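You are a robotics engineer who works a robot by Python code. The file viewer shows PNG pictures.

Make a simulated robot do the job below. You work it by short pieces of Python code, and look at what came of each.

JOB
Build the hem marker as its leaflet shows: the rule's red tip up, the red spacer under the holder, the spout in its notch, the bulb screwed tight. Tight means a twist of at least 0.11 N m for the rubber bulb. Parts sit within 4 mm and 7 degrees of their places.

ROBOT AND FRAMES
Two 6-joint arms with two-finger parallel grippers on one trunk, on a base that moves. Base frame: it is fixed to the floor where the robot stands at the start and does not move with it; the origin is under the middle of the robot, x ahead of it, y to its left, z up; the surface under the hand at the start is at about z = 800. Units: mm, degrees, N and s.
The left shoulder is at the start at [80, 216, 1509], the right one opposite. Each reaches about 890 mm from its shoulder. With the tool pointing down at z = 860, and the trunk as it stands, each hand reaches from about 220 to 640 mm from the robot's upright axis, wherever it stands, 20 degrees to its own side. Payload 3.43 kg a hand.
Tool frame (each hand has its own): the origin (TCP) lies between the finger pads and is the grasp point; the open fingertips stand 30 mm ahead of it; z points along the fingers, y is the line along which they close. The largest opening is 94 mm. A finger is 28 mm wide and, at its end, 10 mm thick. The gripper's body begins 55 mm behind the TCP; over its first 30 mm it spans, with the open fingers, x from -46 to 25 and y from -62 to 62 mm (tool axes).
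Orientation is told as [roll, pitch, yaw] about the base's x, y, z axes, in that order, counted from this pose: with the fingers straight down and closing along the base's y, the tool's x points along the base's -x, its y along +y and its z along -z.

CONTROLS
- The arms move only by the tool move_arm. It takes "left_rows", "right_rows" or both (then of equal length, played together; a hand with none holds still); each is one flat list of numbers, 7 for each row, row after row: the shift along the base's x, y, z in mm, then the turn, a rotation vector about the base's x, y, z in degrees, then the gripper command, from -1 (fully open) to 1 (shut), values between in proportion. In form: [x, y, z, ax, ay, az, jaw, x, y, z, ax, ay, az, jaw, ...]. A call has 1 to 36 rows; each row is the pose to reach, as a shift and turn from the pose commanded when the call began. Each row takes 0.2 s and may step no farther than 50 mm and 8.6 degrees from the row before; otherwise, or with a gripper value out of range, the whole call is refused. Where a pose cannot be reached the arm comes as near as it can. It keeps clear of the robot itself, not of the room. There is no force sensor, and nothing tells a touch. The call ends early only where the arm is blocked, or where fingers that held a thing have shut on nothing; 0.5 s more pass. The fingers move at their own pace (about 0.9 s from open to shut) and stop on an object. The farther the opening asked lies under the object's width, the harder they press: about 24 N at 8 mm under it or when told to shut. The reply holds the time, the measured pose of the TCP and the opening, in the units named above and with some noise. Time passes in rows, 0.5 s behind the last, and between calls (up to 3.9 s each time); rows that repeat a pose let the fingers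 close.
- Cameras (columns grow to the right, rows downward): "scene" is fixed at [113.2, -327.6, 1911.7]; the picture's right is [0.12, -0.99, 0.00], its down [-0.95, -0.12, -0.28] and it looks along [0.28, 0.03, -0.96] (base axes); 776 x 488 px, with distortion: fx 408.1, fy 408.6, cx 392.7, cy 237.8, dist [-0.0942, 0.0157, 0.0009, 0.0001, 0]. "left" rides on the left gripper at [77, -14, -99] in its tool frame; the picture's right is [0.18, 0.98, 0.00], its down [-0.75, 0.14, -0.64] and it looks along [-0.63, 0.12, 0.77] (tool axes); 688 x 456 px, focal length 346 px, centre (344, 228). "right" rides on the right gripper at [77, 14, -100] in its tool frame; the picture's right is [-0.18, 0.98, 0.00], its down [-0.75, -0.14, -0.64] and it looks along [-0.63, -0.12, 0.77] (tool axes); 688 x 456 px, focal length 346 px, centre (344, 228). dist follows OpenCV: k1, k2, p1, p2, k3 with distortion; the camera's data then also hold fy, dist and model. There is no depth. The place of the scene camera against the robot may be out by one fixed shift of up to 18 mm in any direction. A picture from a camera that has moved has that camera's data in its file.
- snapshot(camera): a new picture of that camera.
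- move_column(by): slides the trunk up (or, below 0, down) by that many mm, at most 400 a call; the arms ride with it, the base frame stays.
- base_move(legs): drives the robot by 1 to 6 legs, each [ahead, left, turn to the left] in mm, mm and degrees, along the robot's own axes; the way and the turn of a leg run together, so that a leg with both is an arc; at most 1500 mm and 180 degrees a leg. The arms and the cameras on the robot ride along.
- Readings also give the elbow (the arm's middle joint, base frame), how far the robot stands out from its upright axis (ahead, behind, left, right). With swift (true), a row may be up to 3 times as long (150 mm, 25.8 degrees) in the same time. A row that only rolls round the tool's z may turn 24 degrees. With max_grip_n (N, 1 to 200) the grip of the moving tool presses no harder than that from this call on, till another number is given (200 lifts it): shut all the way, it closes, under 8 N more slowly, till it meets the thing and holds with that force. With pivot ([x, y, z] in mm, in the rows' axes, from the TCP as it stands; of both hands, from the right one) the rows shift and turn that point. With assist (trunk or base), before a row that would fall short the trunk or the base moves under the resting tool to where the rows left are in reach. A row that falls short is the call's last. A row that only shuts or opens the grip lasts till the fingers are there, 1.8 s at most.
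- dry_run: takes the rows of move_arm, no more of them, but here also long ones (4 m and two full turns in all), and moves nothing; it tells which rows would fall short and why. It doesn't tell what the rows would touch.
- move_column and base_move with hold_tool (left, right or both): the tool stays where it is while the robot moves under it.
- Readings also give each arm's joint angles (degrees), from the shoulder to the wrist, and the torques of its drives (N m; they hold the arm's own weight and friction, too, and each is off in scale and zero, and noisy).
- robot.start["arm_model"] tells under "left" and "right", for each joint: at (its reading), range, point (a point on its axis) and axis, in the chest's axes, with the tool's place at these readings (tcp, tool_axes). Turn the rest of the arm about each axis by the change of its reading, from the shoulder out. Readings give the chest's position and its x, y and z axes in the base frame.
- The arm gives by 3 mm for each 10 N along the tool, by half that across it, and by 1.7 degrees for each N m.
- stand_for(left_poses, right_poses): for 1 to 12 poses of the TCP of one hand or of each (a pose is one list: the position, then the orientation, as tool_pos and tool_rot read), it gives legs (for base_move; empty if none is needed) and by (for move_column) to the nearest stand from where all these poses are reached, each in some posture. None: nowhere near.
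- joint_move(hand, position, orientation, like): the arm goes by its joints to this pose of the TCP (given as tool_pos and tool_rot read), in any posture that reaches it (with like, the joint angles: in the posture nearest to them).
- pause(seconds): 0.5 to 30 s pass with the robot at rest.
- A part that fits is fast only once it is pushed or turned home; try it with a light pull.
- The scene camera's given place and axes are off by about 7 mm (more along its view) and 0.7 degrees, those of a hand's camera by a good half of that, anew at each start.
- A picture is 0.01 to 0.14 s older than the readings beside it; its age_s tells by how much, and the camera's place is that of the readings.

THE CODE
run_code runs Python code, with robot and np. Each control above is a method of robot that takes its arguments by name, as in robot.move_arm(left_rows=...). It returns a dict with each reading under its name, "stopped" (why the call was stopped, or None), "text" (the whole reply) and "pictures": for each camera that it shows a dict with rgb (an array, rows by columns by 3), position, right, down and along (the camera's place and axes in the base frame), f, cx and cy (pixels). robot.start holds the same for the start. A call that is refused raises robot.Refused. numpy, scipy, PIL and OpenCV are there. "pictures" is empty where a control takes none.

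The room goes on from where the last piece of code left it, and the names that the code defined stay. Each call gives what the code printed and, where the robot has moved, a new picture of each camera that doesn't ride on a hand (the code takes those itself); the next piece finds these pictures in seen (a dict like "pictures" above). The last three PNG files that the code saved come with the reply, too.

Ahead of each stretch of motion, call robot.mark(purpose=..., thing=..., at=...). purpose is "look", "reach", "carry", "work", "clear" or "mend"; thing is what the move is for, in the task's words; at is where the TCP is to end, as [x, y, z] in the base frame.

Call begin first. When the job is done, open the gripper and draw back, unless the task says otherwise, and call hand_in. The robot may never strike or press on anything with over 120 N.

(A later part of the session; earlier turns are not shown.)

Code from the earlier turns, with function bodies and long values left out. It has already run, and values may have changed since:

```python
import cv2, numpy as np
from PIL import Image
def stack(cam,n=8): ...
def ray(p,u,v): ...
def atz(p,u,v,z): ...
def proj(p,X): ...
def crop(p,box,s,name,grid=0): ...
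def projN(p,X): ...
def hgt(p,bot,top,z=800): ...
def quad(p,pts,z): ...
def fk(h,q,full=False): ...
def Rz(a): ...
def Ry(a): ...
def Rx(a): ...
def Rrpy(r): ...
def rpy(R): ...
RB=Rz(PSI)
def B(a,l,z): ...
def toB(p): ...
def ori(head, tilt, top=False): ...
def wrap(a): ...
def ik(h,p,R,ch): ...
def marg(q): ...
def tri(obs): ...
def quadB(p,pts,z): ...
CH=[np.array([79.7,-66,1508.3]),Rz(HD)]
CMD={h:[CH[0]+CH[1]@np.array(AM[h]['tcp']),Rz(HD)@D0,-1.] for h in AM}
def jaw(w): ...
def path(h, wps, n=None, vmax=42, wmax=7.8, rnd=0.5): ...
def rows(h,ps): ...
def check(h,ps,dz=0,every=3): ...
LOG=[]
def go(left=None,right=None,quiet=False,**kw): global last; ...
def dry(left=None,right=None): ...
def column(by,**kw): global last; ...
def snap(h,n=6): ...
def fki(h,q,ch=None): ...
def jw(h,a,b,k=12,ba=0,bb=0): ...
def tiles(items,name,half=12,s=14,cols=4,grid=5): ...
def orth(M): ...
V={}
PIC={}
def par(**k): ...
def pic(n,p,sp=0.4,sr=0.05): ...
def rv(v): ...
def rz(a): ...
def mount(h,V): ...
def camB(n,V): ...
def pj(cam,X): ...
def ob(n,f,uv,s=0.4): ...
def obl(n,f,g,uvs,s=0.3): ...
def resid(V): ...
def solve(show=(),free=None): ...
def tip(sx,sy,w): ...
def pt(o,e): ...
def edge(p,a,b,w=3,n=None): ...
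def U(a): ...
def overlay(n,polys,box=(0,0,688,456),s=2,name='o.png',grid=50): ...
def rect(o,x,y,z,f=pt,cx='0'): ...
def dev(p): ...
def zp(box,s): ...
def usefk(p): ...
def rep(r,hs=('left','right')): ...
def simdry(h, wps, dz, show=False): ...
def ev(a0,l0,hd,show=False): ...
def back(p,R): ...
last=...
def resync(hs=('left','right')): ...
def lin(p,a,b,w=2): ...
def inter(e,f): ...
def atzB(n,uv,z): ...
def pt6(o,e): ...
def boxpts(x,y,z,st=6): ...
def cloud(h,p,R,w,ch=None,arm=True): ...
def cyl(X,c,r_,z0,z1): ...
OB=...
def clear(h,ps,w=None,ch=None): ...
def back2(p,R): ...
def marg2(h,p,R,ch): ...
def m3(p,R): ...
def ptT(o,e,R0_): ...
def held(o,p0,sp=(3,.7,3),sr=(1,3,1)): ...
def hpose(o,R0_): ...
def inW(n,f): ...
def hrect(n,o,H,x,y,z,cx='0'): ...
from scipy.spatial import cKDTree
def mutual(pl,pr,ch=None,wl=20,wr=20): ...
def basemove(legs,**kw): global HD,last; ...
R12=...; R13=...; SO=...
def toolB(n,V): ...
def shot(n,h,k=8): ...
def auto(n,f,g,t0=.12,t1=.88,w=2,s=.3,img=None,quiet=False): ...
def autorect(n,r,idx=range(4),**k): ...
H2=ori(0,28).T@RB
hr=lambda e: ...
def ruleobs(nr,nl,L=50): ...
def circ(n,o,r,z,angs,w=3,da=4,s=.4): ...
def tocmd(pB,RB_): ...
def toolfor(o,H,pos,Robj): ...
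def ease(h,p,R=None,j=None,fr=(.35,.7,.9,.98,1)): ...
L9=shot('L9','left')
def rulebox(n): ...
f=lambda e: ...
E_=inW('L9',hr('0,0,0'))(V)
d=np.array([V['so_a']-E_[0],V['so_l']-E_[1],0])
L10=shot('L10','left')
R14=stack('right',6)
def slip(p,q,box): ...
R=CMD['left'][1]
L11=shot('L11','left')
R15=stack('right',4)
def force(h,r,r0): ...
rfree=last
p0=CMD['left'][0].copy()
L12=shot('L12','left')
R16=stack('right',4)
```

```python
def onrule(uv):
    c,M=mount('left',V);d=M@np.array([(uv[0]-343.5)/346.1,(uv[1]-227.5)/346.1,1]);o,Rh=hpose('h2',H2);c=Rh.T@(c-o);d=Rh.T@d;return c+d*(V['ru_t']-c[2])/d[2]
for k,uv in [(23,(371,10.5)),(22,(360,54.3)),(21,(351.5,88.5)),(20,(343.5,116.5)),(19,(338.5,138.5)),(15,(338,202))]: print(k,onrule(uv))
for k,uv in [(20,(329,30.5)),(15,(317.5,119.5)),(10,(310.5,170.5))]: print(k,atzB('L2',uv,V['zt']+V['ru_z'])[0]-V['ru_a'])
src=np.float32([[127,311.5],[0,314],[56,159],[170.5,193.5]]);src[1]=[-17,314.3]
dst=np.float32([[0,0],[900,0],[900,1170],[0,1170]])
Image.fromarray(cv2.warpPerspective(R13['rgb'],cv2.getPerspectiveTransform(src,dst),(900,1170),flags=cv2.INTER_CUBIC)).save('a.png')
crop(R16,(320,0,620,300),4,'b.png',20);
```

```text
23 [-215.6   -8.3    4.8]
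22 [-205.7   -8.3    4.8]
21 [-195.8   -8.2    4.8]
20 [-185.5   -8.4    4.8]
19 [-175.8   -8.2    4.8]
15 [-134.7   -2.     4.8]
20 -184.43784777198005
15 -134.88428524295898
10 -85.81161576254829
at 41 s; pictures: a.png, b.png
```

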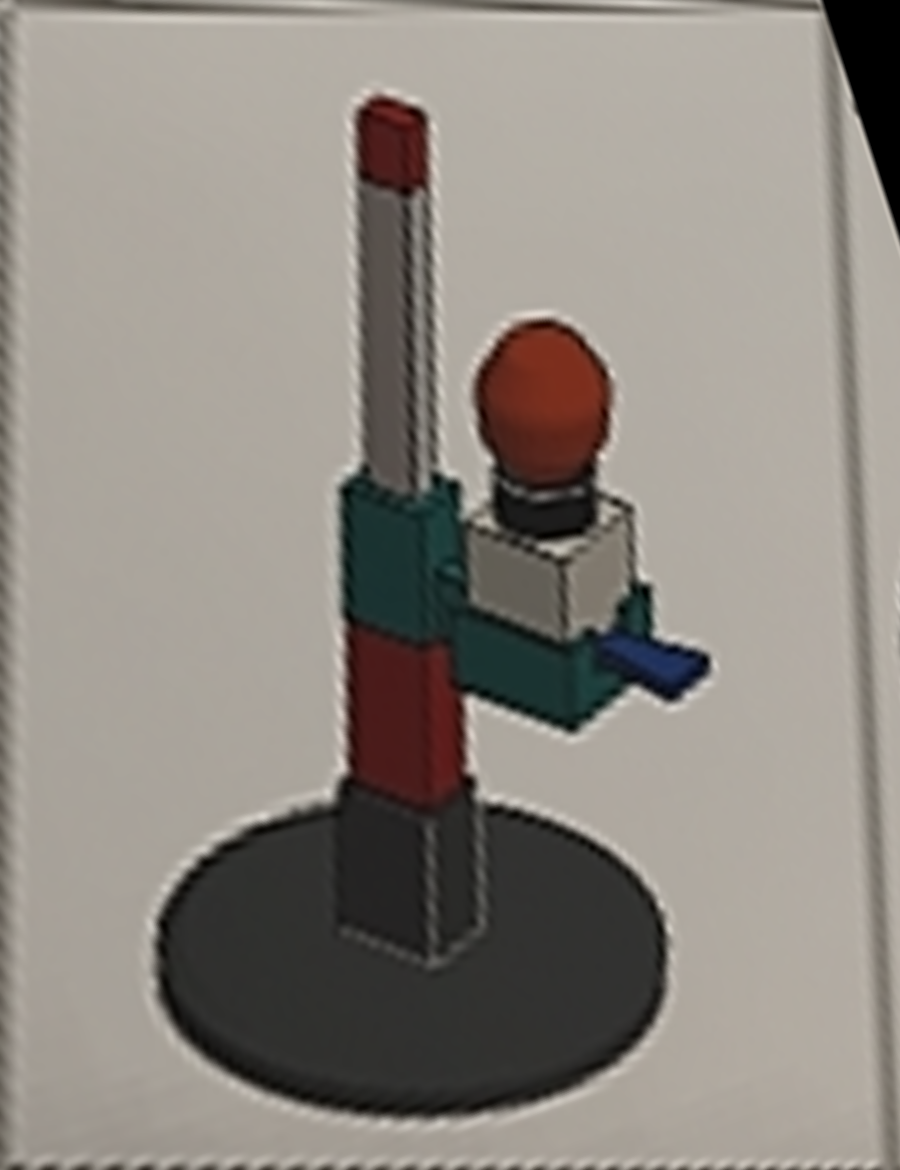

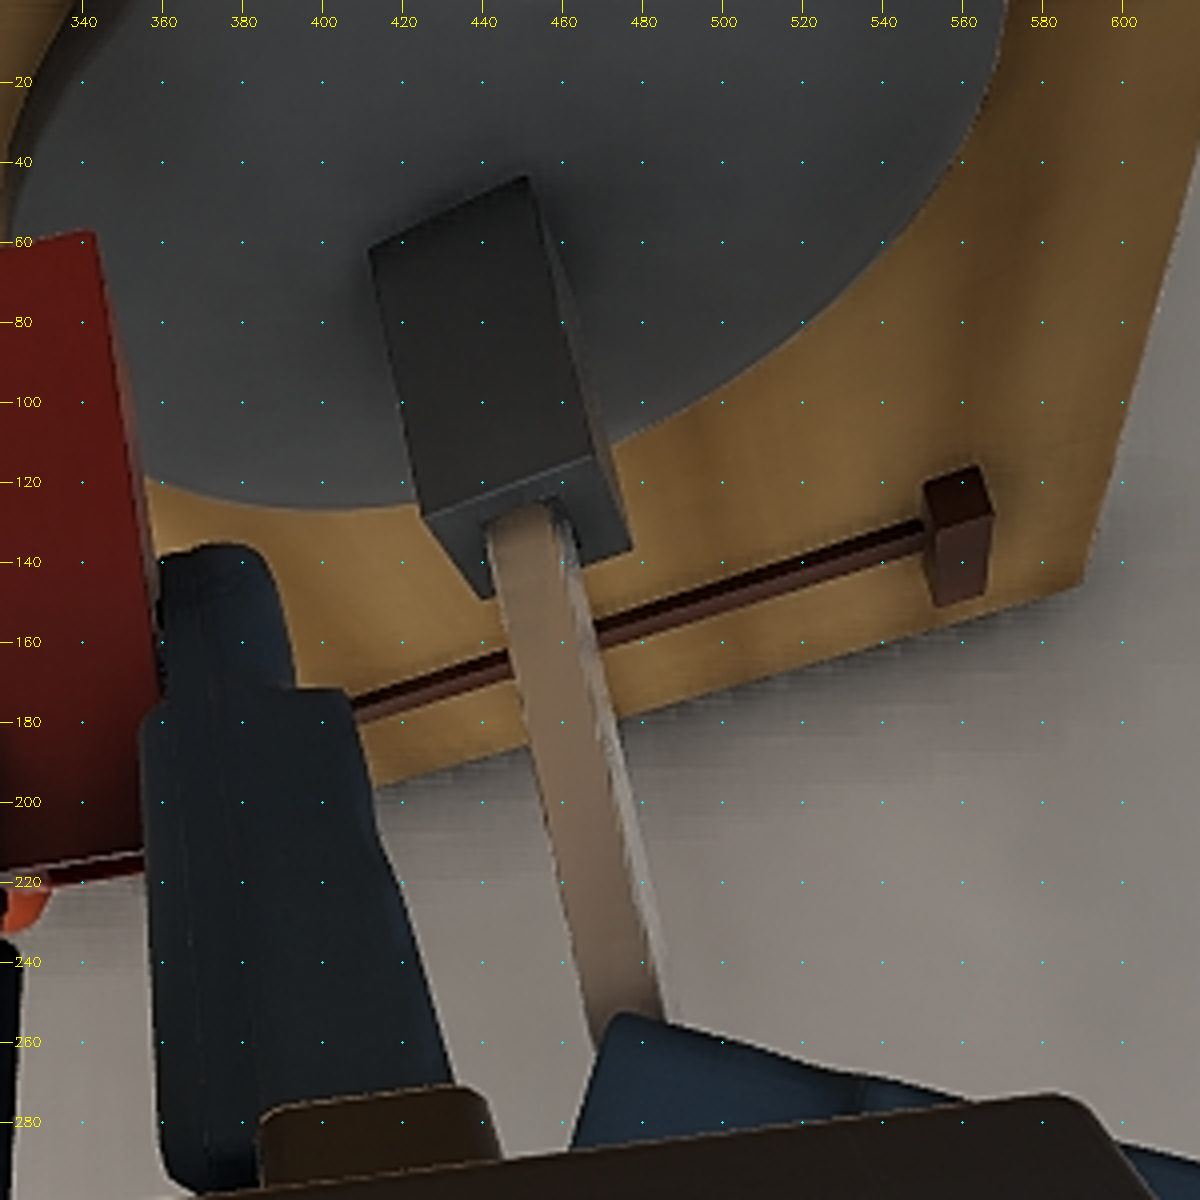

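```python
p0=CMD['left'][0].copy()
go([[p0+B(.3,0,4),R,1.],[p0+B(.5,0,8.5),R,1.]])
L13=shot('L13','left');print(inW('L13',hr('0,0,0'))(V),slip(L9,L13,(370,112,402,134)),force('left',last,rfree))
R17=stack('right',4);print(slip(R14,R17,(405,35,465,75)))
```

```text
left cmd [516.  253.1 966.8] fkerr [ 1.6 -0.7  0. ] [ 0.3 -0.   0.1] merr [ 2.  -0.  -1.2] w 17.7 q [7.4, -21.0, 0.0, 111.6, 31.5, -34.2, 143.3] tq [0.0, 3.81, 0.39, 7.03, 0.71, 0.68, 0.13]
t 42.0 stopped None trunk [-780.0, 60.0]
[537.4 254.1 817.3] ((0, -2), 0.92) [-0.3 -1.4  0.4]
((-1, 0), 0.97)
at 42 s; pictures: scene
```

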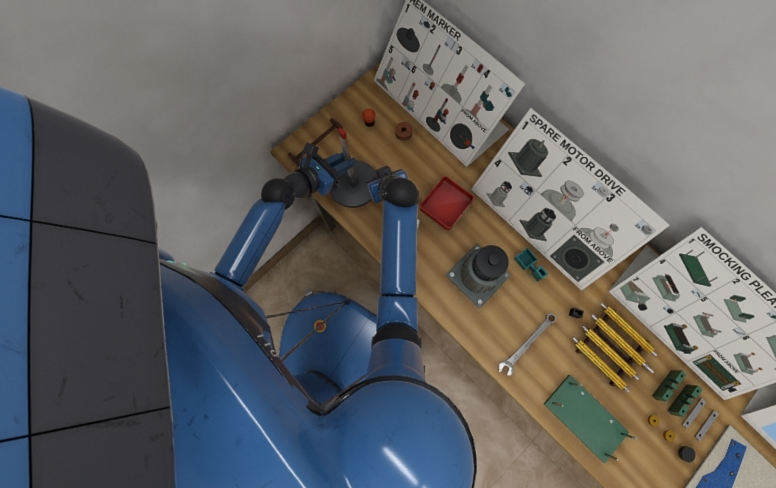

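```python
ph=B(515.7,253.1,963.2)
go([[ph+B(-.28*dz,0,-dz),R,1.] for dz in (0,4,8,11,12)])
L14=shot('L14','left');print(inW('L14',hr('0,0,0'))(V),slip(L9,L14,(370,112,402,134)),force('left',last,rfree))
R18=stack('right',4);print(slip(R14,R18,(405,35,465,75)))
crop(L14,(180,0,500,330),3,'l.png',10);
```

```text
left cmd [512.3 253.1 951.2] fkerr [ 4.   0.6 10.6] [ 0.1 -1.6  0.2] merr [ 2.7  0.6 10.3] w 17.5 q [8.1, -21.3, 0.0, 110.0, 35.9, -31.8, 138.9] tq [0.57, -6.56, 0.41, -1.71, -1.03, -1.69, -0.15]
t 43.2 stopped None trunk [-780.0, 60.0]
[540.3 255.  812.9] ((1, -5), 0.95) [ -8.6   1.6 -16.1]
((-2, 1), 0.97)
at 43 s; pictures: scene, l.png
```

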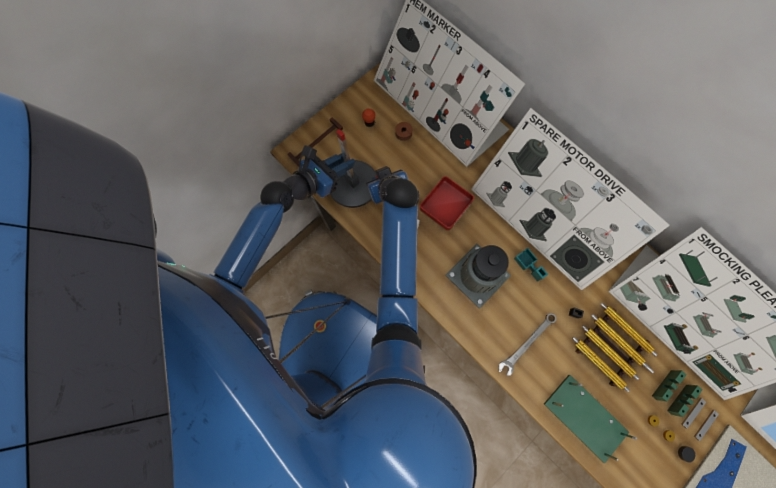

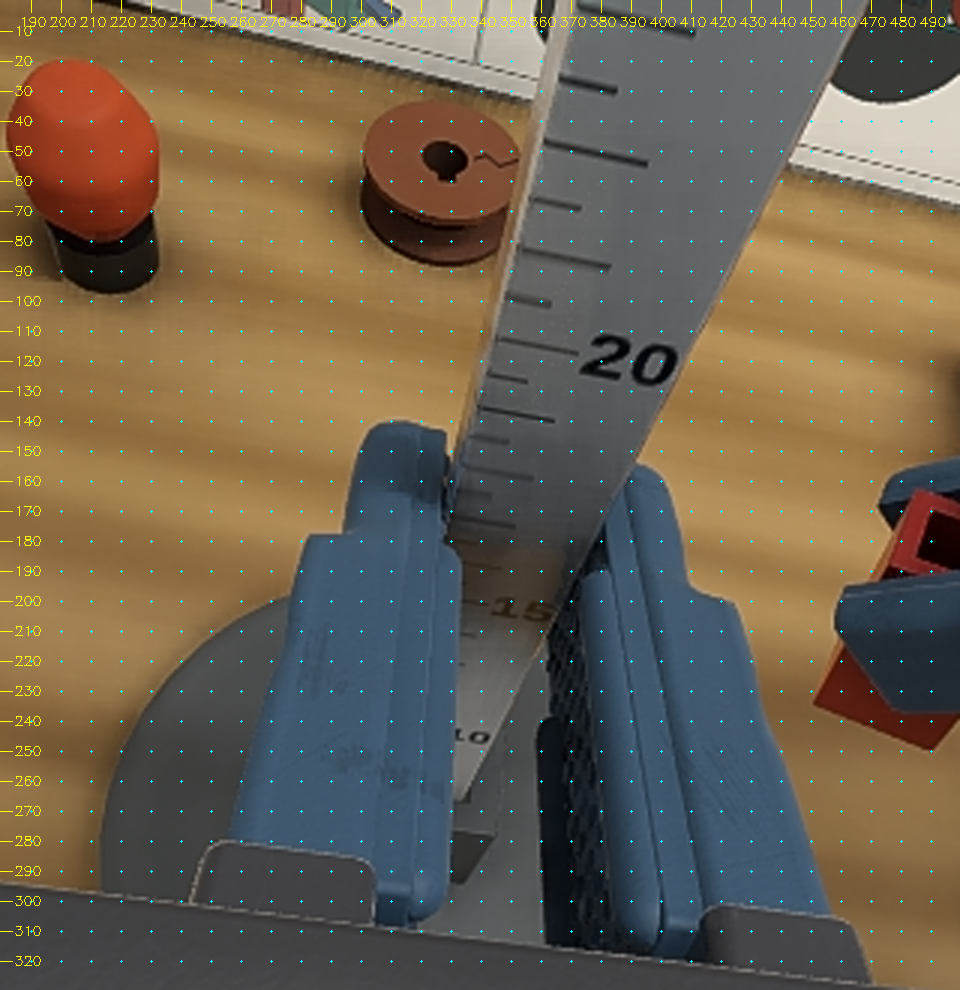

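```python
go([[ph+B(-1.4,0,-5),R,1.],[ph+B(0,0,0),R,1.],[ph+B(0,0,2),R,1.]])
L15=shot('L15','left');print(inW('L15',hr('0,0,0'))(V),slip(L9,L15,(370,112,402,134)),force('left',last,rfree))
R19=stack('right',4);print(slip(R14,R19,(405,35,465,75)))
PIC['R13']=dict(PIC['R13'],rgb=R19['rgb'])
vert=[[pt('so',e) for e in ('-ru_w,-ru_t,zt+so_z','-ru_w,ru_t,zt+so_z','-ru_w,ru_t,zt+140','-ru_w,-ru_t,zt+140')]]
overlay('R13',SO+vert+[rect('so','so_X','so_Y','zt+so_b')],(390,30,520,290),5,'a.png',10)
```

```text
left cmd [515.7 253.1 965.2] fkerr [-0.2 -0.4  0.9] [ 0.1 -0.2  0.1] merr [ 0.8 -0.7 -0.1] w 17.4 q [7.8, -21.3, 0.0, 111.6, 32.6, -34.1, 142.3] tq [0.3, 2.76, 0.31, 6.49, 0.61, 0.76, -0.03]
t 44.0 stopped None trunk [-780.0, 60.0]
[535.7 253.8 816.7] ((1, -3), 0.94) [-1.  -0.5 -0. ]
((0, 0), 0.98)
at 44 s; pictures: scene, a.png
```

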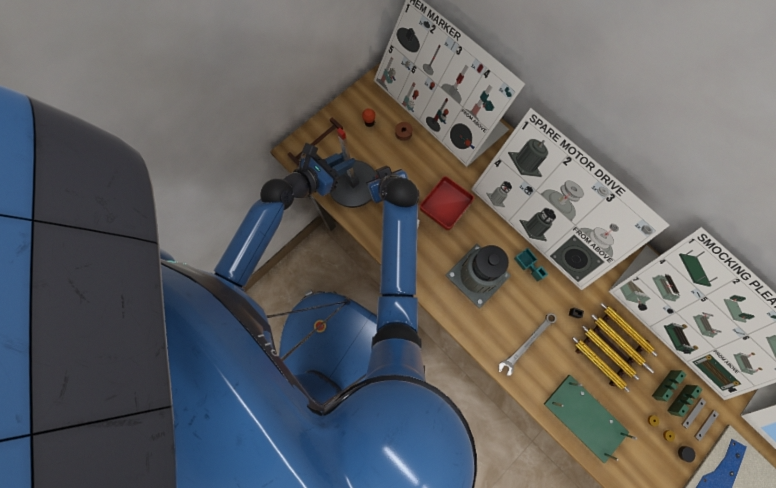

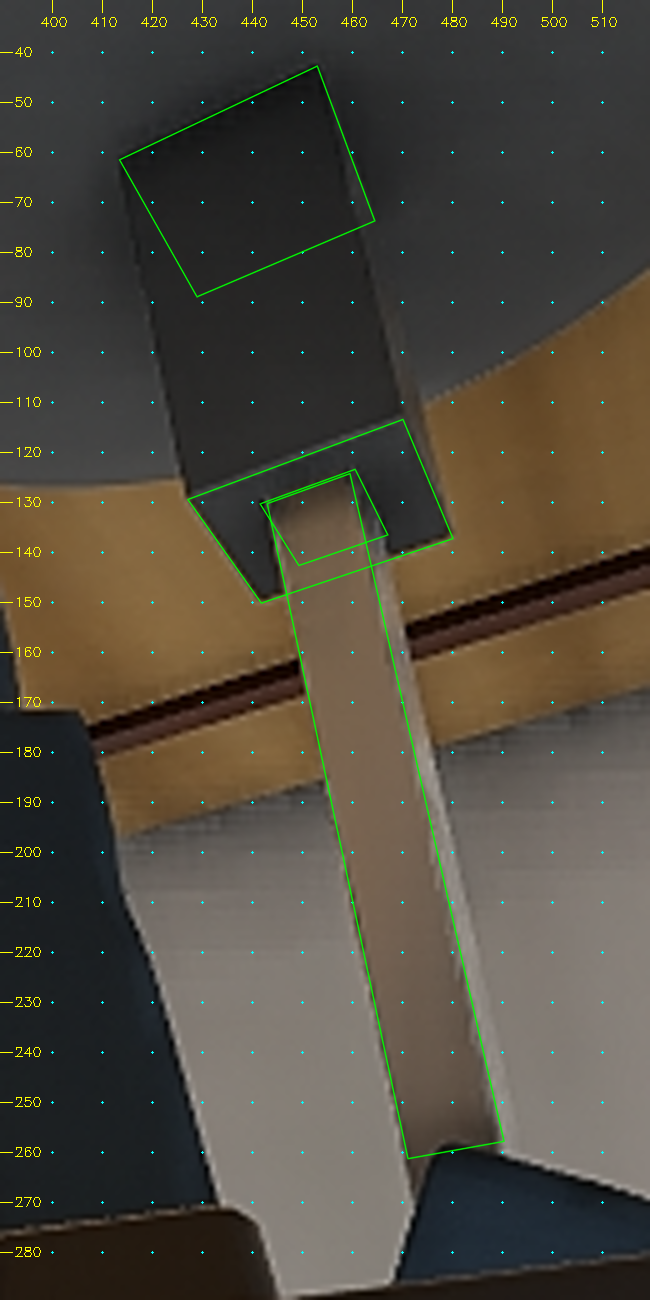

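```python
H3=ori(0,47).T@RB
t,Rt=toolB('R11',V);held('h3',Rt.T@(pt('s2','0,0,zt')(V)-t),(.7,.7,.7),(.4,.5,.5))
hs_=lambda e:ptT('h3',e,H3)
for e0,e1,t0,t1 in [('-sp_X,-sp_Y,0','-sp_X,sp_Y,0',.1,.9),('-sp_X,-sp_Y,0','-sp_X,-sp_Y,sp_h',.03,.5),('-sp_X,-sp_Y,sp_h','-sp_X,sp_Y,sp_h',.3,.8)]:
    auto('right',hs_(e0),hs_(e1),t0,t1,2.5,img=R12,s=.3 if e0[-1]=='0' else .7)
ob('right',hs_('-sp_X,sp_Y,0'),(342.6,57.3))
solve(['h3'],['h3'])
ZR=V['zt']+14.4+V['ru_L'];print(ZR)
ptop,Rtop=toolfor('h3',H3,[536.2,254.2,ZR+14],rz(91));print(toB(ptop))
sweep=np.vstack([cloud('right',ptop-[0,0,dz],Rtop,40) for dz in range(0,260,20)]+[cloud('right',ptop+B(0,-d,0),Rtop,40) for d in (50,100,200)]);T_=cKDTree(sweep)
tg=np.array([536.2,254.2,ZR]);qc=np.array(last['left_joint angles']);qn=ik('left',B(560,35,900),ori(27,15),CH)[0];print(qn)
rs=np.random.RandomState(1);best=[];cm=mount('left',V)
for i in range(60000):
    q=np.array([rs.uniform(-15,15),rs.uniform(-42,-20),0,rs.uniform(115,140),rs.uniform(0,70),rs.uniform(-70,-22),rs.uniform(50,150)])
    p,R_=fki('left',q);pb=toB(p);Rb=RB.T@R_;cam=(pb+Rb@cm[0],Rb@cm[1]);uv=pj(cam,tg);d=tg-cam[0];el=np.degrees(np.arctan2(-d[2],np.hypot(*d[:2])));az=np.degrees(np.arctan2(d[1],d[0]))
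    if not(45<uv[1]<95 and 150<uv[0]<540 and 5<el<35 and abs(az)<25 and np.linalg.norm(d)<230 and pb[0]<460): continue
    if marg2('left',p,R_,CH)<8: continue
    c_=T_.query(cloud('left',p,R_,45,arm=False)[::3])[0].min()
    if c_>22: best.append((np.abs(q-qc)@[2,2,0,2,.7,1,.4]+np.abs(q-qn)@[2,2,0,2,.7,1,.4],q,pb,uv,el,az,np.linalg.norm(d),c_))
best.sort(key=lambda x:x[0])
for x in best[:6]: print(*[np.round(y) for y in x])
```

```text
right [294.  68.] [336.  59.] shift 1.2 1.3 in 1.00
right [289.  74.] [299. 143.] shift 1.7 1.8 in 1.00
right [325. 217.] [352. 213.] shift 0.5 1.4 in 0.48
rms 0.53
h3_0=32.35(0.18) h3_1=-0.12(0.15) h3_2=46.96(0.59) h3_3=-0.08(0.23) h3_4=0.01(0.48) h3_5=-0.12(0.44)
1093.7437320501072
[ 536.1  241.6 1163.4]
[-35.8   9.4   0.   87.5 -11.3 -87.   49. ]
517.0 [  4. -42.   0. 138.  25. -28. 113.] [ 423.  219. 1084.] [262.  54.] 24.0 24.0 210.0 28.0
530.0 [  7. -41.   0. 139.  20. -22. 112.] [ 424.  250. 1106.] [359.  63.] 27.0 20.0 210.0 30.0
567.0 [  6. -42.   0. 135.  69. -23. 127.] [ 433.  197. 1122.] [232.  92.] 28.0 5.0 216.0 23.0
at 44 s; pictures: none, as the robot has not moved
```

```python
OB['rule']=((536.2,254.2),10,800,1094)
for q in ([4,-41,0,138,30,-25,118],[4,-42,0,137.5,25,-22,118],[5,-42,0,138,25,-22,120]):
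    p,R_=fki('left',np.array(q,float));pb=toB(p);Rb=RB.T@R_;cam=(pb+Rb@cm[0],Rb@cm[1]);d=tg-cam[0]
    print(pb,pj(cam,tg),pj(cam,tg+[0,0,15]),np.degrees([np.arctan2(-d[2],np.hypot(*d[:2])),np.arctan2(d[1],d[0])]),np.linalg.norm(d),T_.query(cloud('left',p,R_,45))[0].min(),marg2('left',p,R_,CH))
Lobs=[p,R_,jaw(45)]
sv=list(CMD['left']);CMD['left']=[ph-[0,0,1],R,jaw(45)]
a=[ph+B(-30,-2,14),R,jaw(45)]
Wl=[a]+jw('left',a,Lobs)
Wr=[(B(560,160,1000),ori(76,39),None),(ptop+B(0,-55,0),Rtop,None),(ptop,Rtop,None)]
pr=path('right',Wr,n=11)+[[ptop,Rtop,1.]];pl=path('left',Wl,n=8);pl=pl+[pl[-1]]*4
check('left',pl,0,1);check('right',pr,0,2);clear('left',pl);clear('right',pr,19);print(mutual(pl,pr,None,45));CMD['left']=sv
print([ (toB(p+R_@hs_('0,0,0')(V))).round() for p,R_,j in pr])
dry(pl,pr+[[ptop-[0,0,dz],Rtop,1.] for dz in (100,200,250)])
```

```text
[ 431.3  218.4 1100.9] [288.4  90.2] [275.5  66.4] [28.2 21. ] 212.1806490106916 21.403202428205898 9.0
[ 425.2  227.9 1097. ] [309.3  71.8] [295.4  47.6] [26.1 20.8] 212.93655962386237 29.79328447425844 9.499999999999972
[ 424.6  233.2 1101.5] [326.5  73.6] [314.5  49.2] [27.5 18.9] 213.84381571845233 29.54628067865724 9.0
0 [501. 252. 969.] [  9. -23.   0. 114.  34. -35. 140.] m27 el [  27.  127. 1101.] wr [ 321.  249. 1066.]
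1 [482. 250. 985.] [ 10. -27.   0. 118.  35. -35. 137.] m27 el [   8.  116. 1109.] wr [ 300.  243. 1079.]
2 [ 471.  247. 1003.] [  9. -30.   0. 122.  33. -33. 134.] m25 el [  -8.  112. 1116.] wr [ 286.  235. 1090.]
3 [ 461.  244. 1023.] [  8. -33.   0. 125.  31. -30. 131.] m22 el [ -23.  108. 1123.] wr [ 273.  227. 1102.]
4 [ 451.  241. 1044.] [  7. -35.   0. 129.  29. -28. 128.] m18 el [ -38.  105. 1131.] wr [ 260.  219. 1115.]
5 [ 440.  238. 1066.] [  6. -38.   0. 133.  28. -26. 125.] m14 el [ -53.  103. 1140.] wr [ 247.  212. 1129.]
6 [ 430.  235. 1089.] [  5. -41.   0. 136.  26. -23. 122.] m11 el [ -68.  102. 1149.] wr [ 235.  205. 1143.]
7 [ 425.  233. 1101.] [  5. -42.   0. 138.  25. -22. 120.] m9 el [ -75.  101. 1154.] wr [ 228.  202. 1151.]
8 [ 425.  233. 1101.] [  5. -42.   0. 138.  25. -22. 120.] m9 el [ -75.  101. 1154.] wr [ 228.  202. 1151.]
9 [ 425.  233. 1101.] [  5. -42.   0. 138.  25. -22. 120.] m9 el [ -75.  101. 1154.] wr [ 228.  202. 1151.]
10 [ 425.  233. 1101.] [  5. -42.   0. 138.  25. -22. 120.] m9 el [ -75.  101. 1154.] wr [ 228.  202. 1151.]
11 [ 425.  233. 1101.] [  5. -42.   0. 138.  25. -22. 120.] m9 el [ -75.  101. 1154.] wr [ 228.  202. 1151.]
0 [568. 155. 944.] [-31.  10.   0.  89.  16. -67. -29.] m48 el [ 300. -181. 1098.] wr [ 528.   42. 1111.]
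2 [ 560.  161. 1002.] [-30.  10.   0.  98.  21. -75. -32.] m40 el [ 302. -181. 1099.] wr [ 529.   35. 1162.]
4 [ 551.  170. 1060.] [-30.  13.   0. 104.  25. -82. -34.] m33 el [ 313. -172. 1103.] wr [ 532.   34. 1212.]
6 [ 543.  179. 1117.] [-30.  16.   0. 109.  29. -90. -34.] m25 el [ 330. -157. 1111.] wr [ 536.   35. 1263.]
8 [ 536.  199. 1162.] [-31.  21.   0. 109.  32. -94. -34.] m21 el [ 348. -135. 1124.] wr [ 539.   50. 1302.]
10 [ 536.  242. 1163.] [-34.  25.   0. 103.  30. -90. -33.] m25 el [ 356. -110. 1137.] wr [ 539.   92. 1303.]
11 [ 536.  242. 1163.] [-34.  25.   0. 103.  30. -90. -33.] m25 el [ 356. -110. 1137.] wr [ 539.   92. 1303.]
left clear {'rule': (11.2, 0)}
right clear {'rule': (35.6, 6)}
43.884291872736526
[array([568., 156., 887.]), array([564., 160., 916.]), array([561., 165., 945.]), array([557., 171., 974.]), array([ 552.,  177., 1003.]), array([ 548.,  183., 1032.]), array([ 543.,  189., 1061.]), array([ 539.,  195., 1089.]), array([ 536.,  211., 1106.]), array([ 536.,  239., 1108.]), array([ 536.,  254., 1108.]), array([ 536.,  254., 1108.])]
every row is in reach
at 44 s; pictures: scene
```

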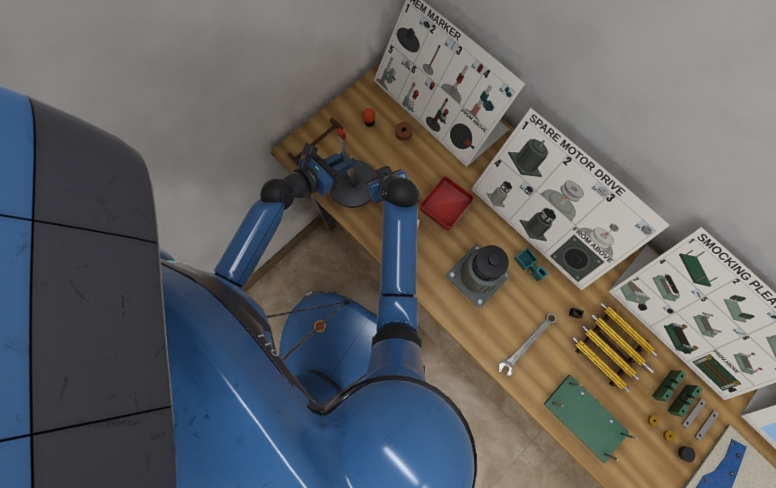

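```python
go([[ph-[0,0,1.5],R,1.]],quiet=True)
robot.mark(purpose='clear',thing='rule',at=Lobs[0].round().tolist())
go([[ph-[0,0,1.5],R,jaw(45)]])
R20=stack('right',6)
robot.mark(purpose='carry',thing='red spacer',at=ptop.round().tolist())
go(pl,pr)
L16=shot('L16','left',10);R21=shot('R21','right',10)
par(rt_a=(536.2,8),rt_l=(254.2,8),rt_y=(91,3),rt_z=(ZR,1.0),rt_r=(0,1.5),rt_p=(0,1.5))
RT=[rect('rt','ru_w','ru_t','0',pt6),rect('rt','ru_w','ru_t','-24',pt6)]
def spbox(n): return [hrect(n,'h3',H3,'sp_X','sp_Y','0')]
overlay('L16',RT+spbox('R21'),name='l.png')
overlay('L16',RT+spbox('R21'),(270,10,390,130),8,'a.png',10)
overlay('R21',RT+spbox('R21'),(260,0,380,100),9,'b.png',10)
```

```text
left cmd [515.7 253.1 961.7] fkerr [-0.9 -0.6  1.3] [0.1 0.1 0.1] merr [-0.8  0.   1.4] w 45.5 q [7.8, -21.3, 0.0, 111.2, 32.6, -34.0, 142.1] tq [0.24, 3.57, 0.39, 6.23, 0.48, 0.67, -0.01]
t 46.1 stopped None trunk [-780.0, 60.0]
left cmd [ 424.6  233.2 1101.5] fkerr [ 1.3 -0.3  1.1] [0.3 0.2 0.2] merr [ 1.8 -0.1  1.4] w 45.5 q [4.1, -41.8, 0.0, 138.2, 21.7, -22.0, 123.1] tq [0.19, -3.6, 0.33, 6.39, 0.31, 0.85, -0.01]
right cmd [ 536.1  241.6 1163.4] fkerr [-4.8  0.6 -2.3] [-0.2  0.2 -0.1] merr [-4.4  1.2 -2. ] w 19.3 q [-34.9, 25.0, 0.0, 102.9, 29.8, -90.0, -32.1] tq [0.38, 14.81, 0.46, 6.65, 0.65, 0.98, -0.01]
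t 48.9 stopped None trunk [-780.0, 60.0]
at 49 s; pictures: scene, l.png, a.png, b.png
```

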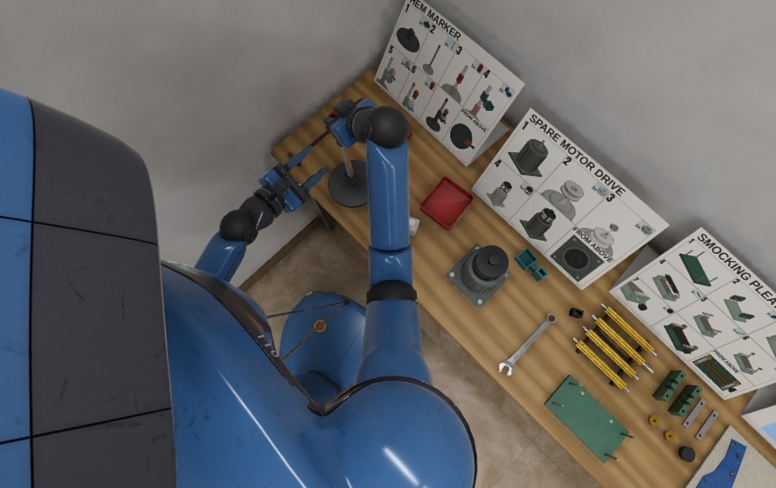

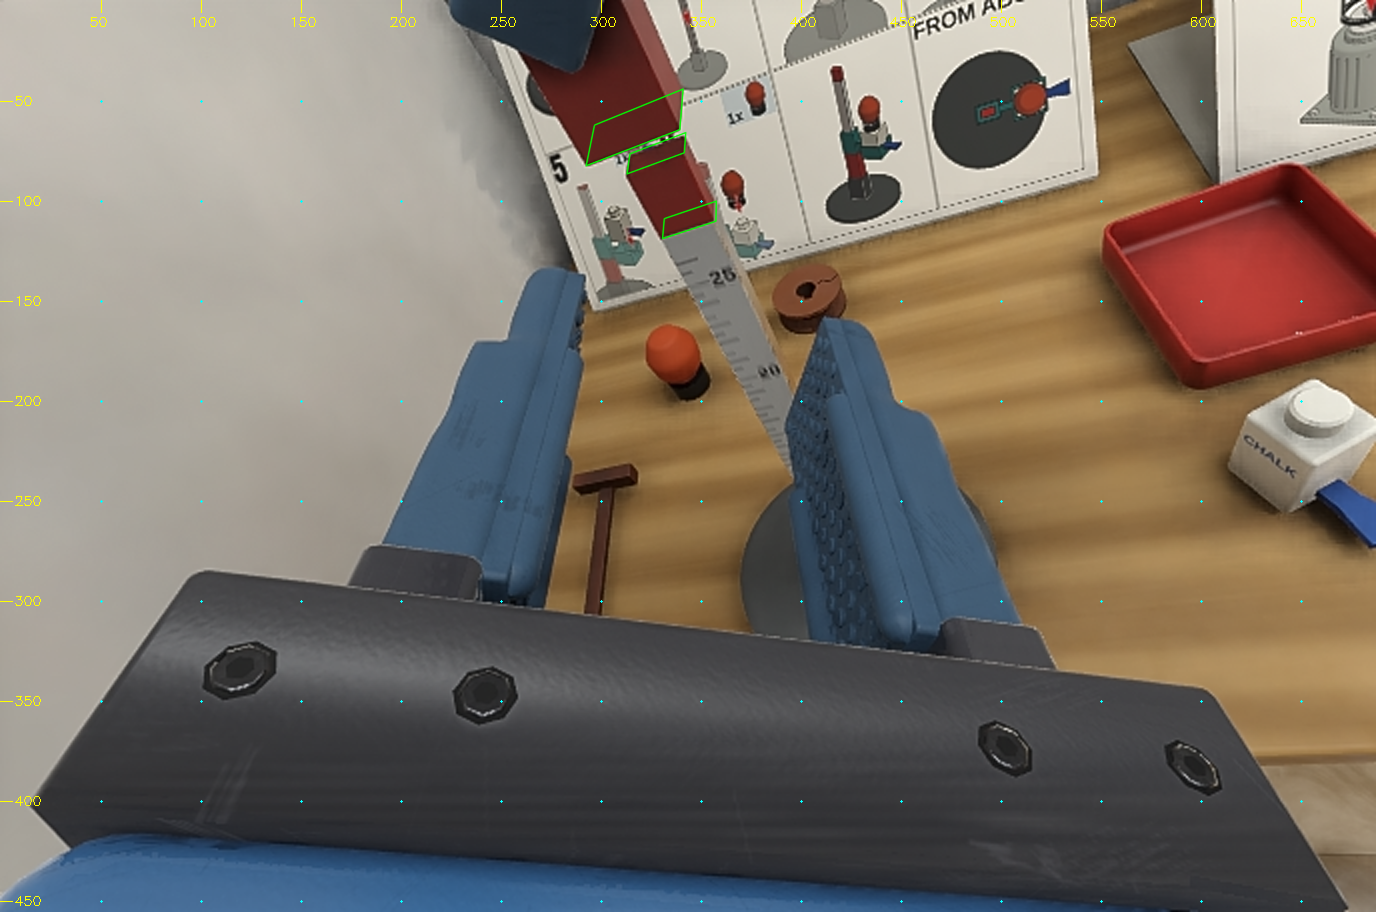

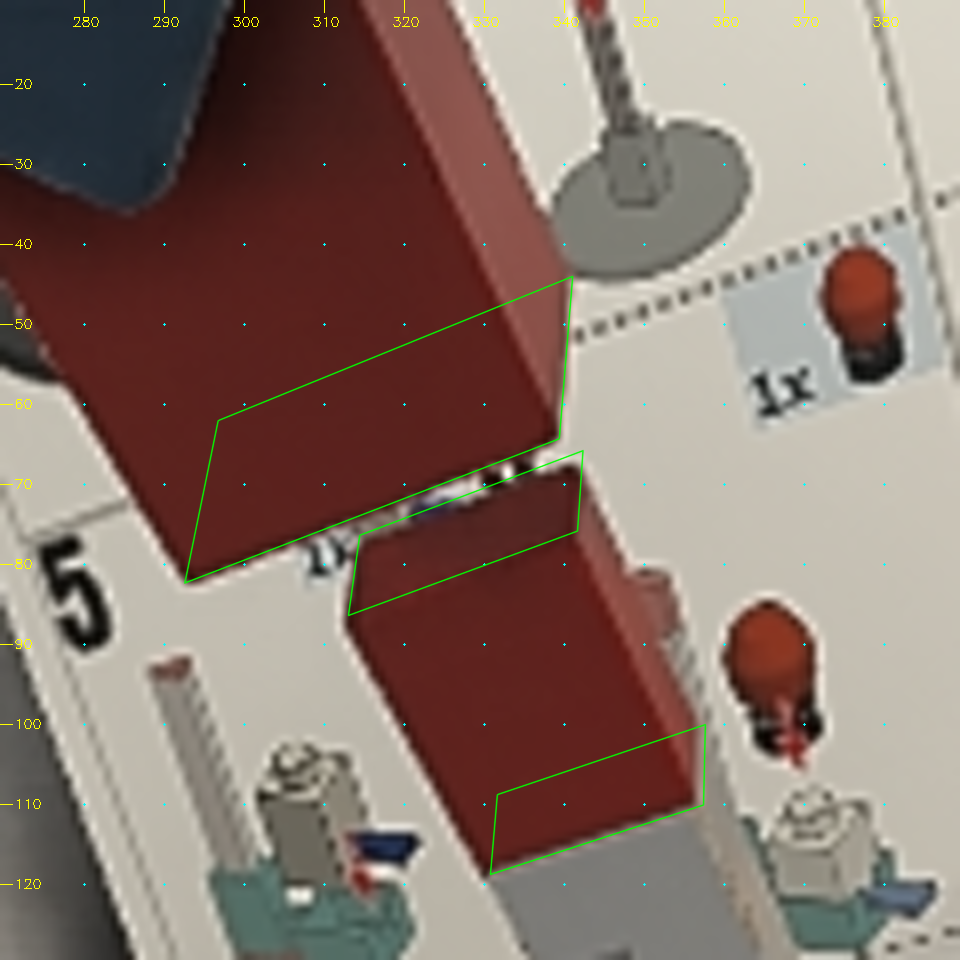

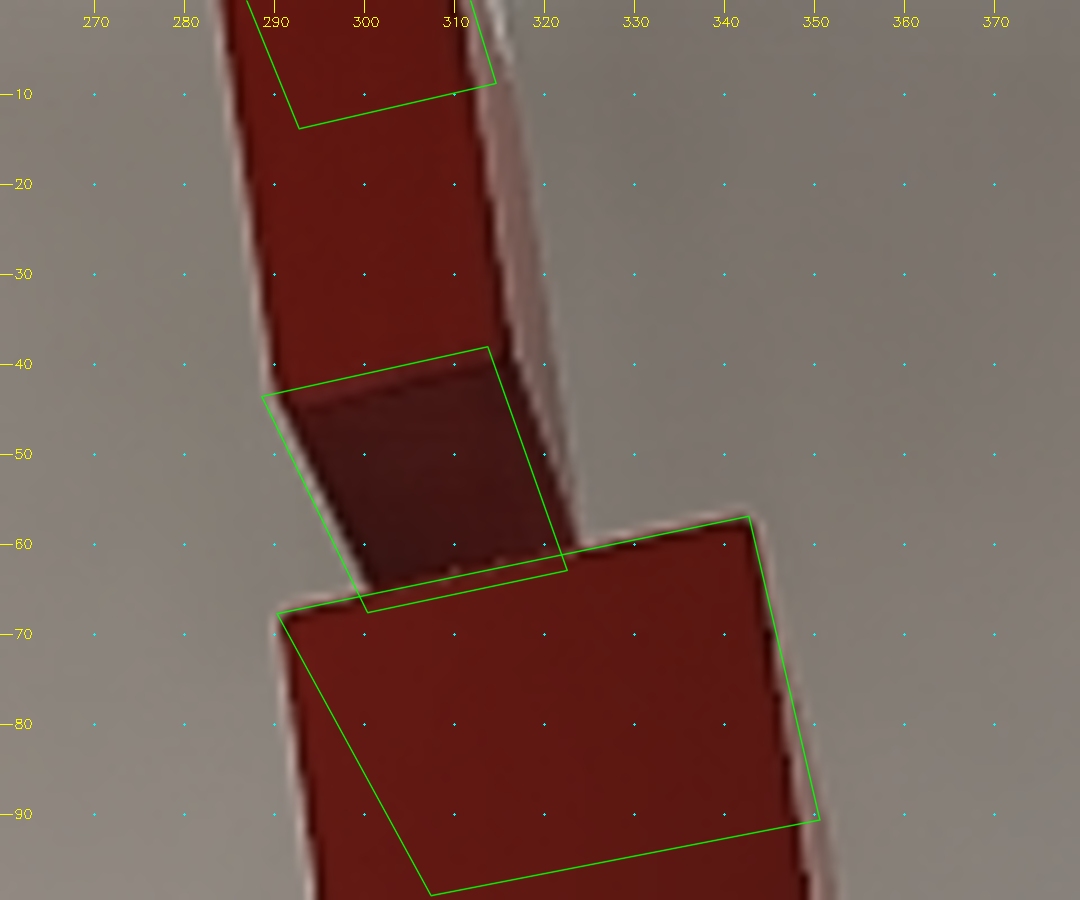

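```python
r6=lambda e:pt6('rt',e)
z=zp((270,10),8)
for e,uv in [('ru_w,ru_t,0',z(345,622)),('-ru_w,-ru_t,0',z(579,460))]: ob('L16',r6(e),uv)
z=zp((260,0),9)
for e,uv in [('-ru_w,-ru_t,0',z(276,407)),('-ru_w,ru_t,0',z(514,357))]: ob('R21',r6(e),uv)
solve([],['rt_'])
auto('L16',r6('ru_w,ru_t,0'),r6('ru_w,ru_t,-24'),.1,.9);auto('L16',r6('ru_w,ru_t,0'),r6('ru_w,ru_t,-130'),.45,1,3);auto('L16',r6('-ru_w,ru_t,0'),r6('-ru_w,ru_t,-24'),.1,.9,1.5)
auto('R21',r6('-ru_w,-ru_t,0'),r6('-ru_w,-ru_t,-15'),.1,.9);auto('R21',r6('-ru_w,ru_t,0'),r6('-ru_w,ru_t,-15'),.1,.9);auto('R21',r6('-ru_w,-ru_t,0'),r6('ru_w,-ru_t,0'),.1,.75);auto('R21',r6('-ru_w,ru_t,0'),r6('ru_w,ru_t,0'),.1,.75)
def spobs(nl,nr):
    f=lambda e:inW(nr,hs_(e))
    auto(nl,f('sp_X,sp_Y,0'),f('sp_X,sp_Y,14'),.1,1);auto(nl,f('-sp_X,sp_Y,0'),f('-sp_X,sp_Y,28'),.1,1);auto(nl,f('sp_X,sp_Y,0'),f('-sp_X,sp_Y,0'),.04,.22)
spobs('L16','R21')
solve(['rt_','h3','ru_','R21','sp_']);print(inW('R21',hs_('0,0,0'))(V),inW('R21',hs_('0,0,50'))(V))
p,R_=toolfor('h3',H3,[V['rt_a'],V['rt_l'],V['rt_z']+4.5],rz(V['rt_y']))
go(right=ease('right',p,R_))
def refresh(n,k=8): PIC[n]=dict(PIC[n],rgb=stack(PIC[n]['h'],k)['rgb'])
R22=shot('R22','right');refresh('L16')
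overlay('L16',RT+spbox('R22'),(270,10,390,130),8,'a.png',10)
overlay('R22',RT+spbox('R22'),(260,0,380,100),9,'b.png',10);print(inW('R22',hs_('0,0,0'))(V))
```

```text
rms 0.55
L16 [314.  91.] [329. 117.] shift 0.1 0.6 in 1.00
L16 [352. 158.] [385. 215.] shift 1.4 2.2 in 0.74
L16 [342.  80.] [356. 108.] shift 0.6 0.2 in 0.93
R21 [290.  40.] [286.  10.] shift 0.6 0.7 in 1.00
R21 [315.  35.] [311.   4.] shift 0.5 0.3 in 1.00
R21 [292.  47.] [299.  62.] shift 0.3 0.2 in 1.00
R21 [317.  42.] [322.  58.] shift 0.5 1.0 in 1.00
L16 [291.  80.] [278.  59.] shift 0.1 0.1 in 1.00
L16 [337.  59.] [314.   8.] shift 0.3 0.3 in 1.00
L16 [294.  82.] [302.  79.] shift 0.6 0.5 in 1.00
rms 0.54
rt_a=535.00(0.63) rt_l=254.14(0.65) rt_y=91.55(0.45) rt_z=1094.20(0.39) rt_r=0.11(0.41) rt_p=-0.05(0.22)
h3_0=32.39(0.21) h3_1=-0.08(0.16) h3_2=46.67(0.46) h3_3=-0.09(0.23) h3_4=-0.06(0.30) h3_5=-0.08(0.37)
ru_a=684.76(0.98) ru_l=440.67(0.39) ru_y=1.10(0.08) ru_z=23.75(0.54) ru_L=278.95(0.81) ru_w=8.81(0.05) ru_t=4.95(0.04)
R21_0=-0.21(0.41) R21_1=-0.00(0.38) R21_2=-0.15(0.36) R21_3=0.00(0.07) R21_4=0.01(0.07) R21_5=0.00(0.07)
sp_a=505.35(0.31) sp_l=-340.01(0.36) sp_y=65.88(0.16) sp_h=54.38(0.18) sp_X=13.52(0.05) sp_Y=9.52(0.04) sp_x=9.77(0.05) sp_w=5.80(0.04)
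[ 530.9  254.3 1105.4] [ 531.1  254.5 1155.4]
right cmd [ 535.2  241.9 1154.2] fkerr [-2.3  0.9 -1.6] [-0.3  0.3 -0.1] merr [-1.4  1.8 -2.2] w 19.3 q [-34.7, 24.7, 0.0, 101.7, 30.2, -89.1, -33.3] tq [0.06, 14.91, 0.22, 6.72, 0.56, 0.86, 0.0]
t 50.0 stopped None trunk [-780.0, 60.0]
[ 532.4  254.8 1097.1]
at 50 s; pictures: scene, a.png, b.png
```

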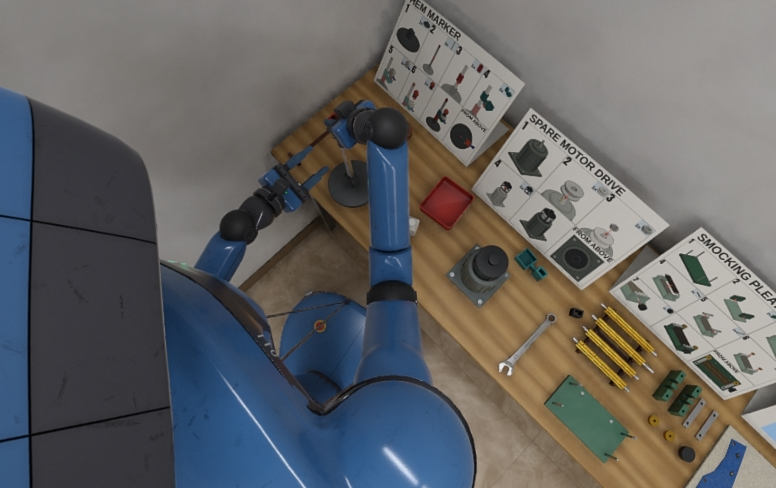

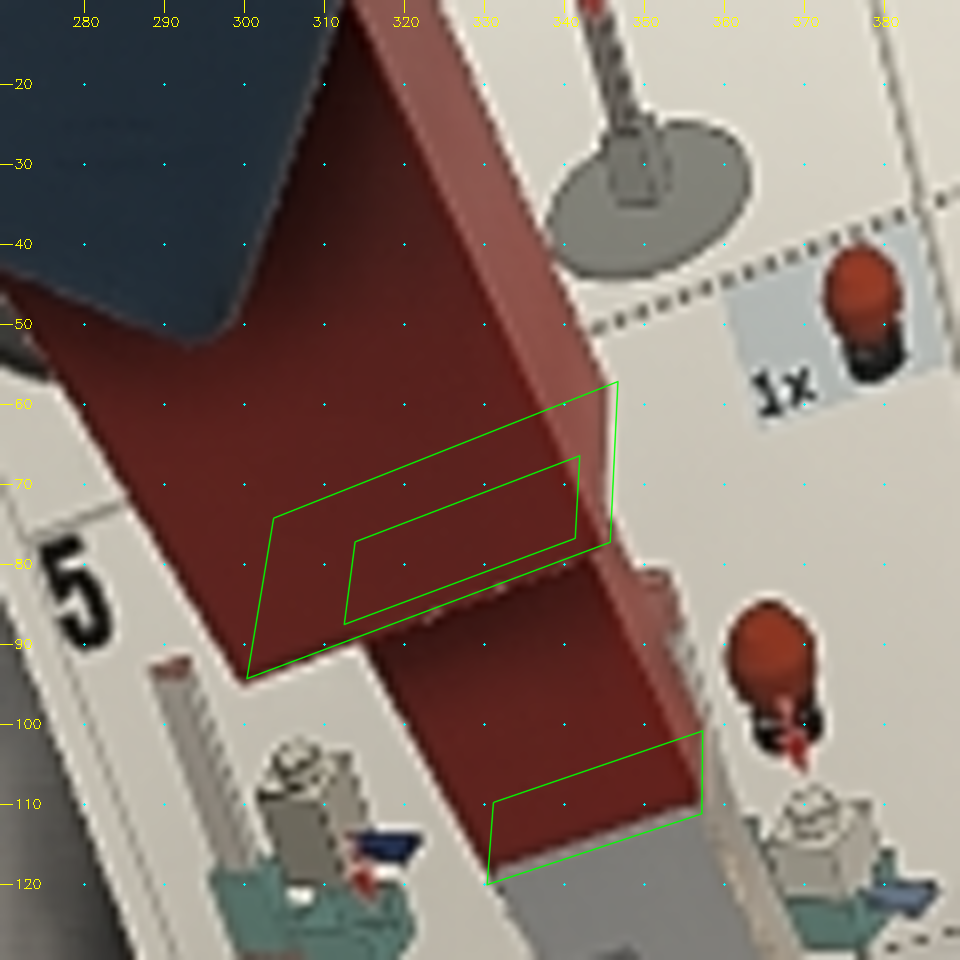

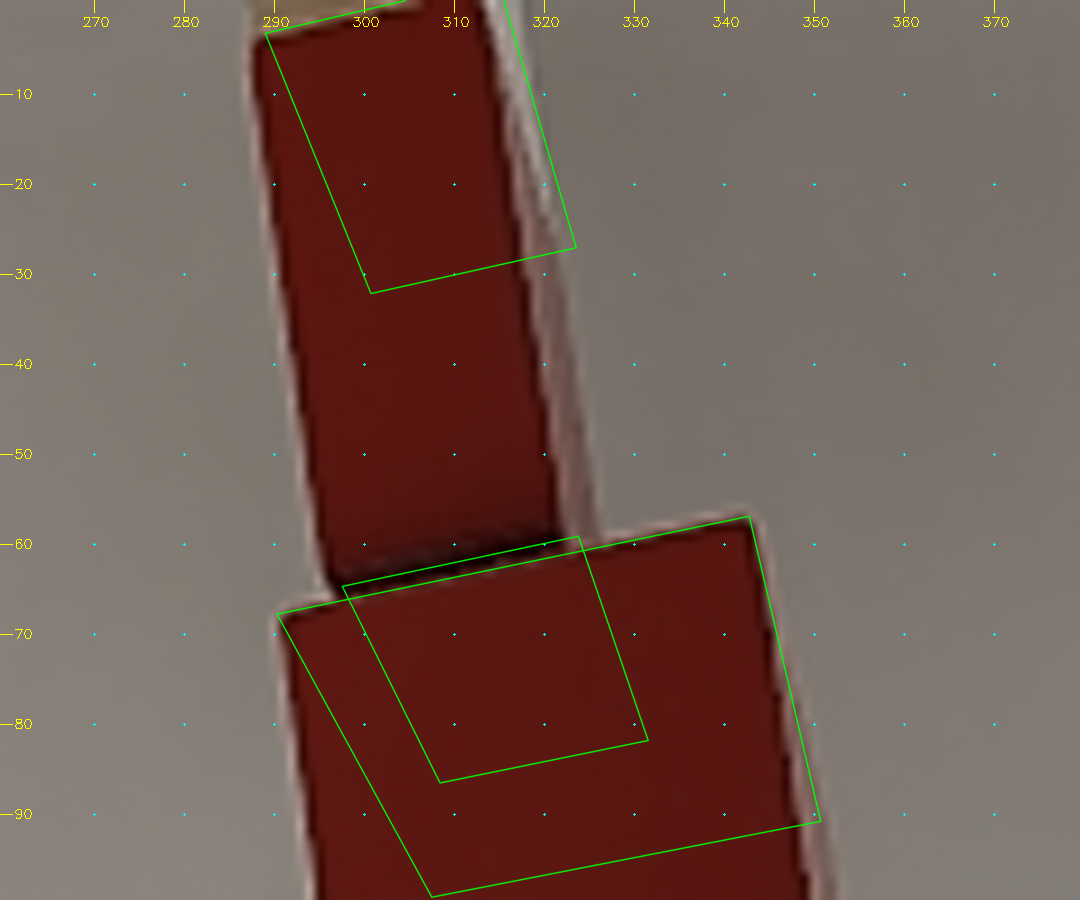

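```python
def spobs(nl,nr):
    f=lambda e:inW(nr,hs_(e));k=dict(w=3,quiet=True)
    auto(nl,f('sp_X,sp_Y,0'),f('sp_X,sp_Y,18'),.1,1,**k);auto(nl,f('-sp_X,sp_Y,0'),f('-sp_X,sp_Y,28'),.1,1,**k);auto(nl,f('sp_X,sp_Y,0'),f('-sp_X,sp_Y,0'),.03,.16,**k)
def ruleedges(nl,nr):
    k=dict(w=3.5,quiet=True)
    auto(nl,r6('ru_w,ru_t,0'),r6('ru_w,ru_t,-24'),.3,.88,**k);auto(nl,r6('ru_w,ru_t,-rt_red'),r6('-ru_w,ru_t,-rt_red'),**k)
    auto(nr,r6('-ru_w,-ru_t,0'),r6('-ru_w,-ru_t,-20'),.2,.9,w=5,quiet=True)
par(rt_red=(23.3,.3))
def measure(nl,nr,fobs,fo):
    shot(nl,'left');shot(nr,'right');ruleedges(nl,nr);fobs(nl,nr);solve([],[nl,nr])
    d=r6('0,0,0')(V)-inW(nr,fo('0,0,0'))(V);print('to go',d.round(2));return d
d=measure('L17','R22',spobs,hs_)
go(right=ease('right',CMD['right'][0]+B(d[0],d[1],0),fr=(.5,.9,1)))
d=measure('L18','R23',spobs,hs_)
overlay('L18',RT+spbox('R23'),(270,10,390,130),7,'a.png',10)
overlay('R23',RT+spbox('R23'),(260,0,380,100),7,'b.png',10)
```

```text
rms 0.54
to go [ 3.2 -1.2 -2.6]
right cmd [ 538.4  240.7 1154.2] fkerr [-2.2  2.2 -2.1] [-0.3  0.4 -0.1] merr [-1.2  3.4 -1.3] w 19.3 q [-34.4, 25.0, 0.0, 101.1, 30.4, -89.0, -33.6] tq [0.19, 15.51, 0.35, 6.34, 0.62, 0.97, -0.06]
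t 51.0 stopped None trunk [-780.0, 60.0]
rms 0.53
to go [-0.9 -1.1 -2.7]
at 51 s; pictures: scene, a.png, b.png
```

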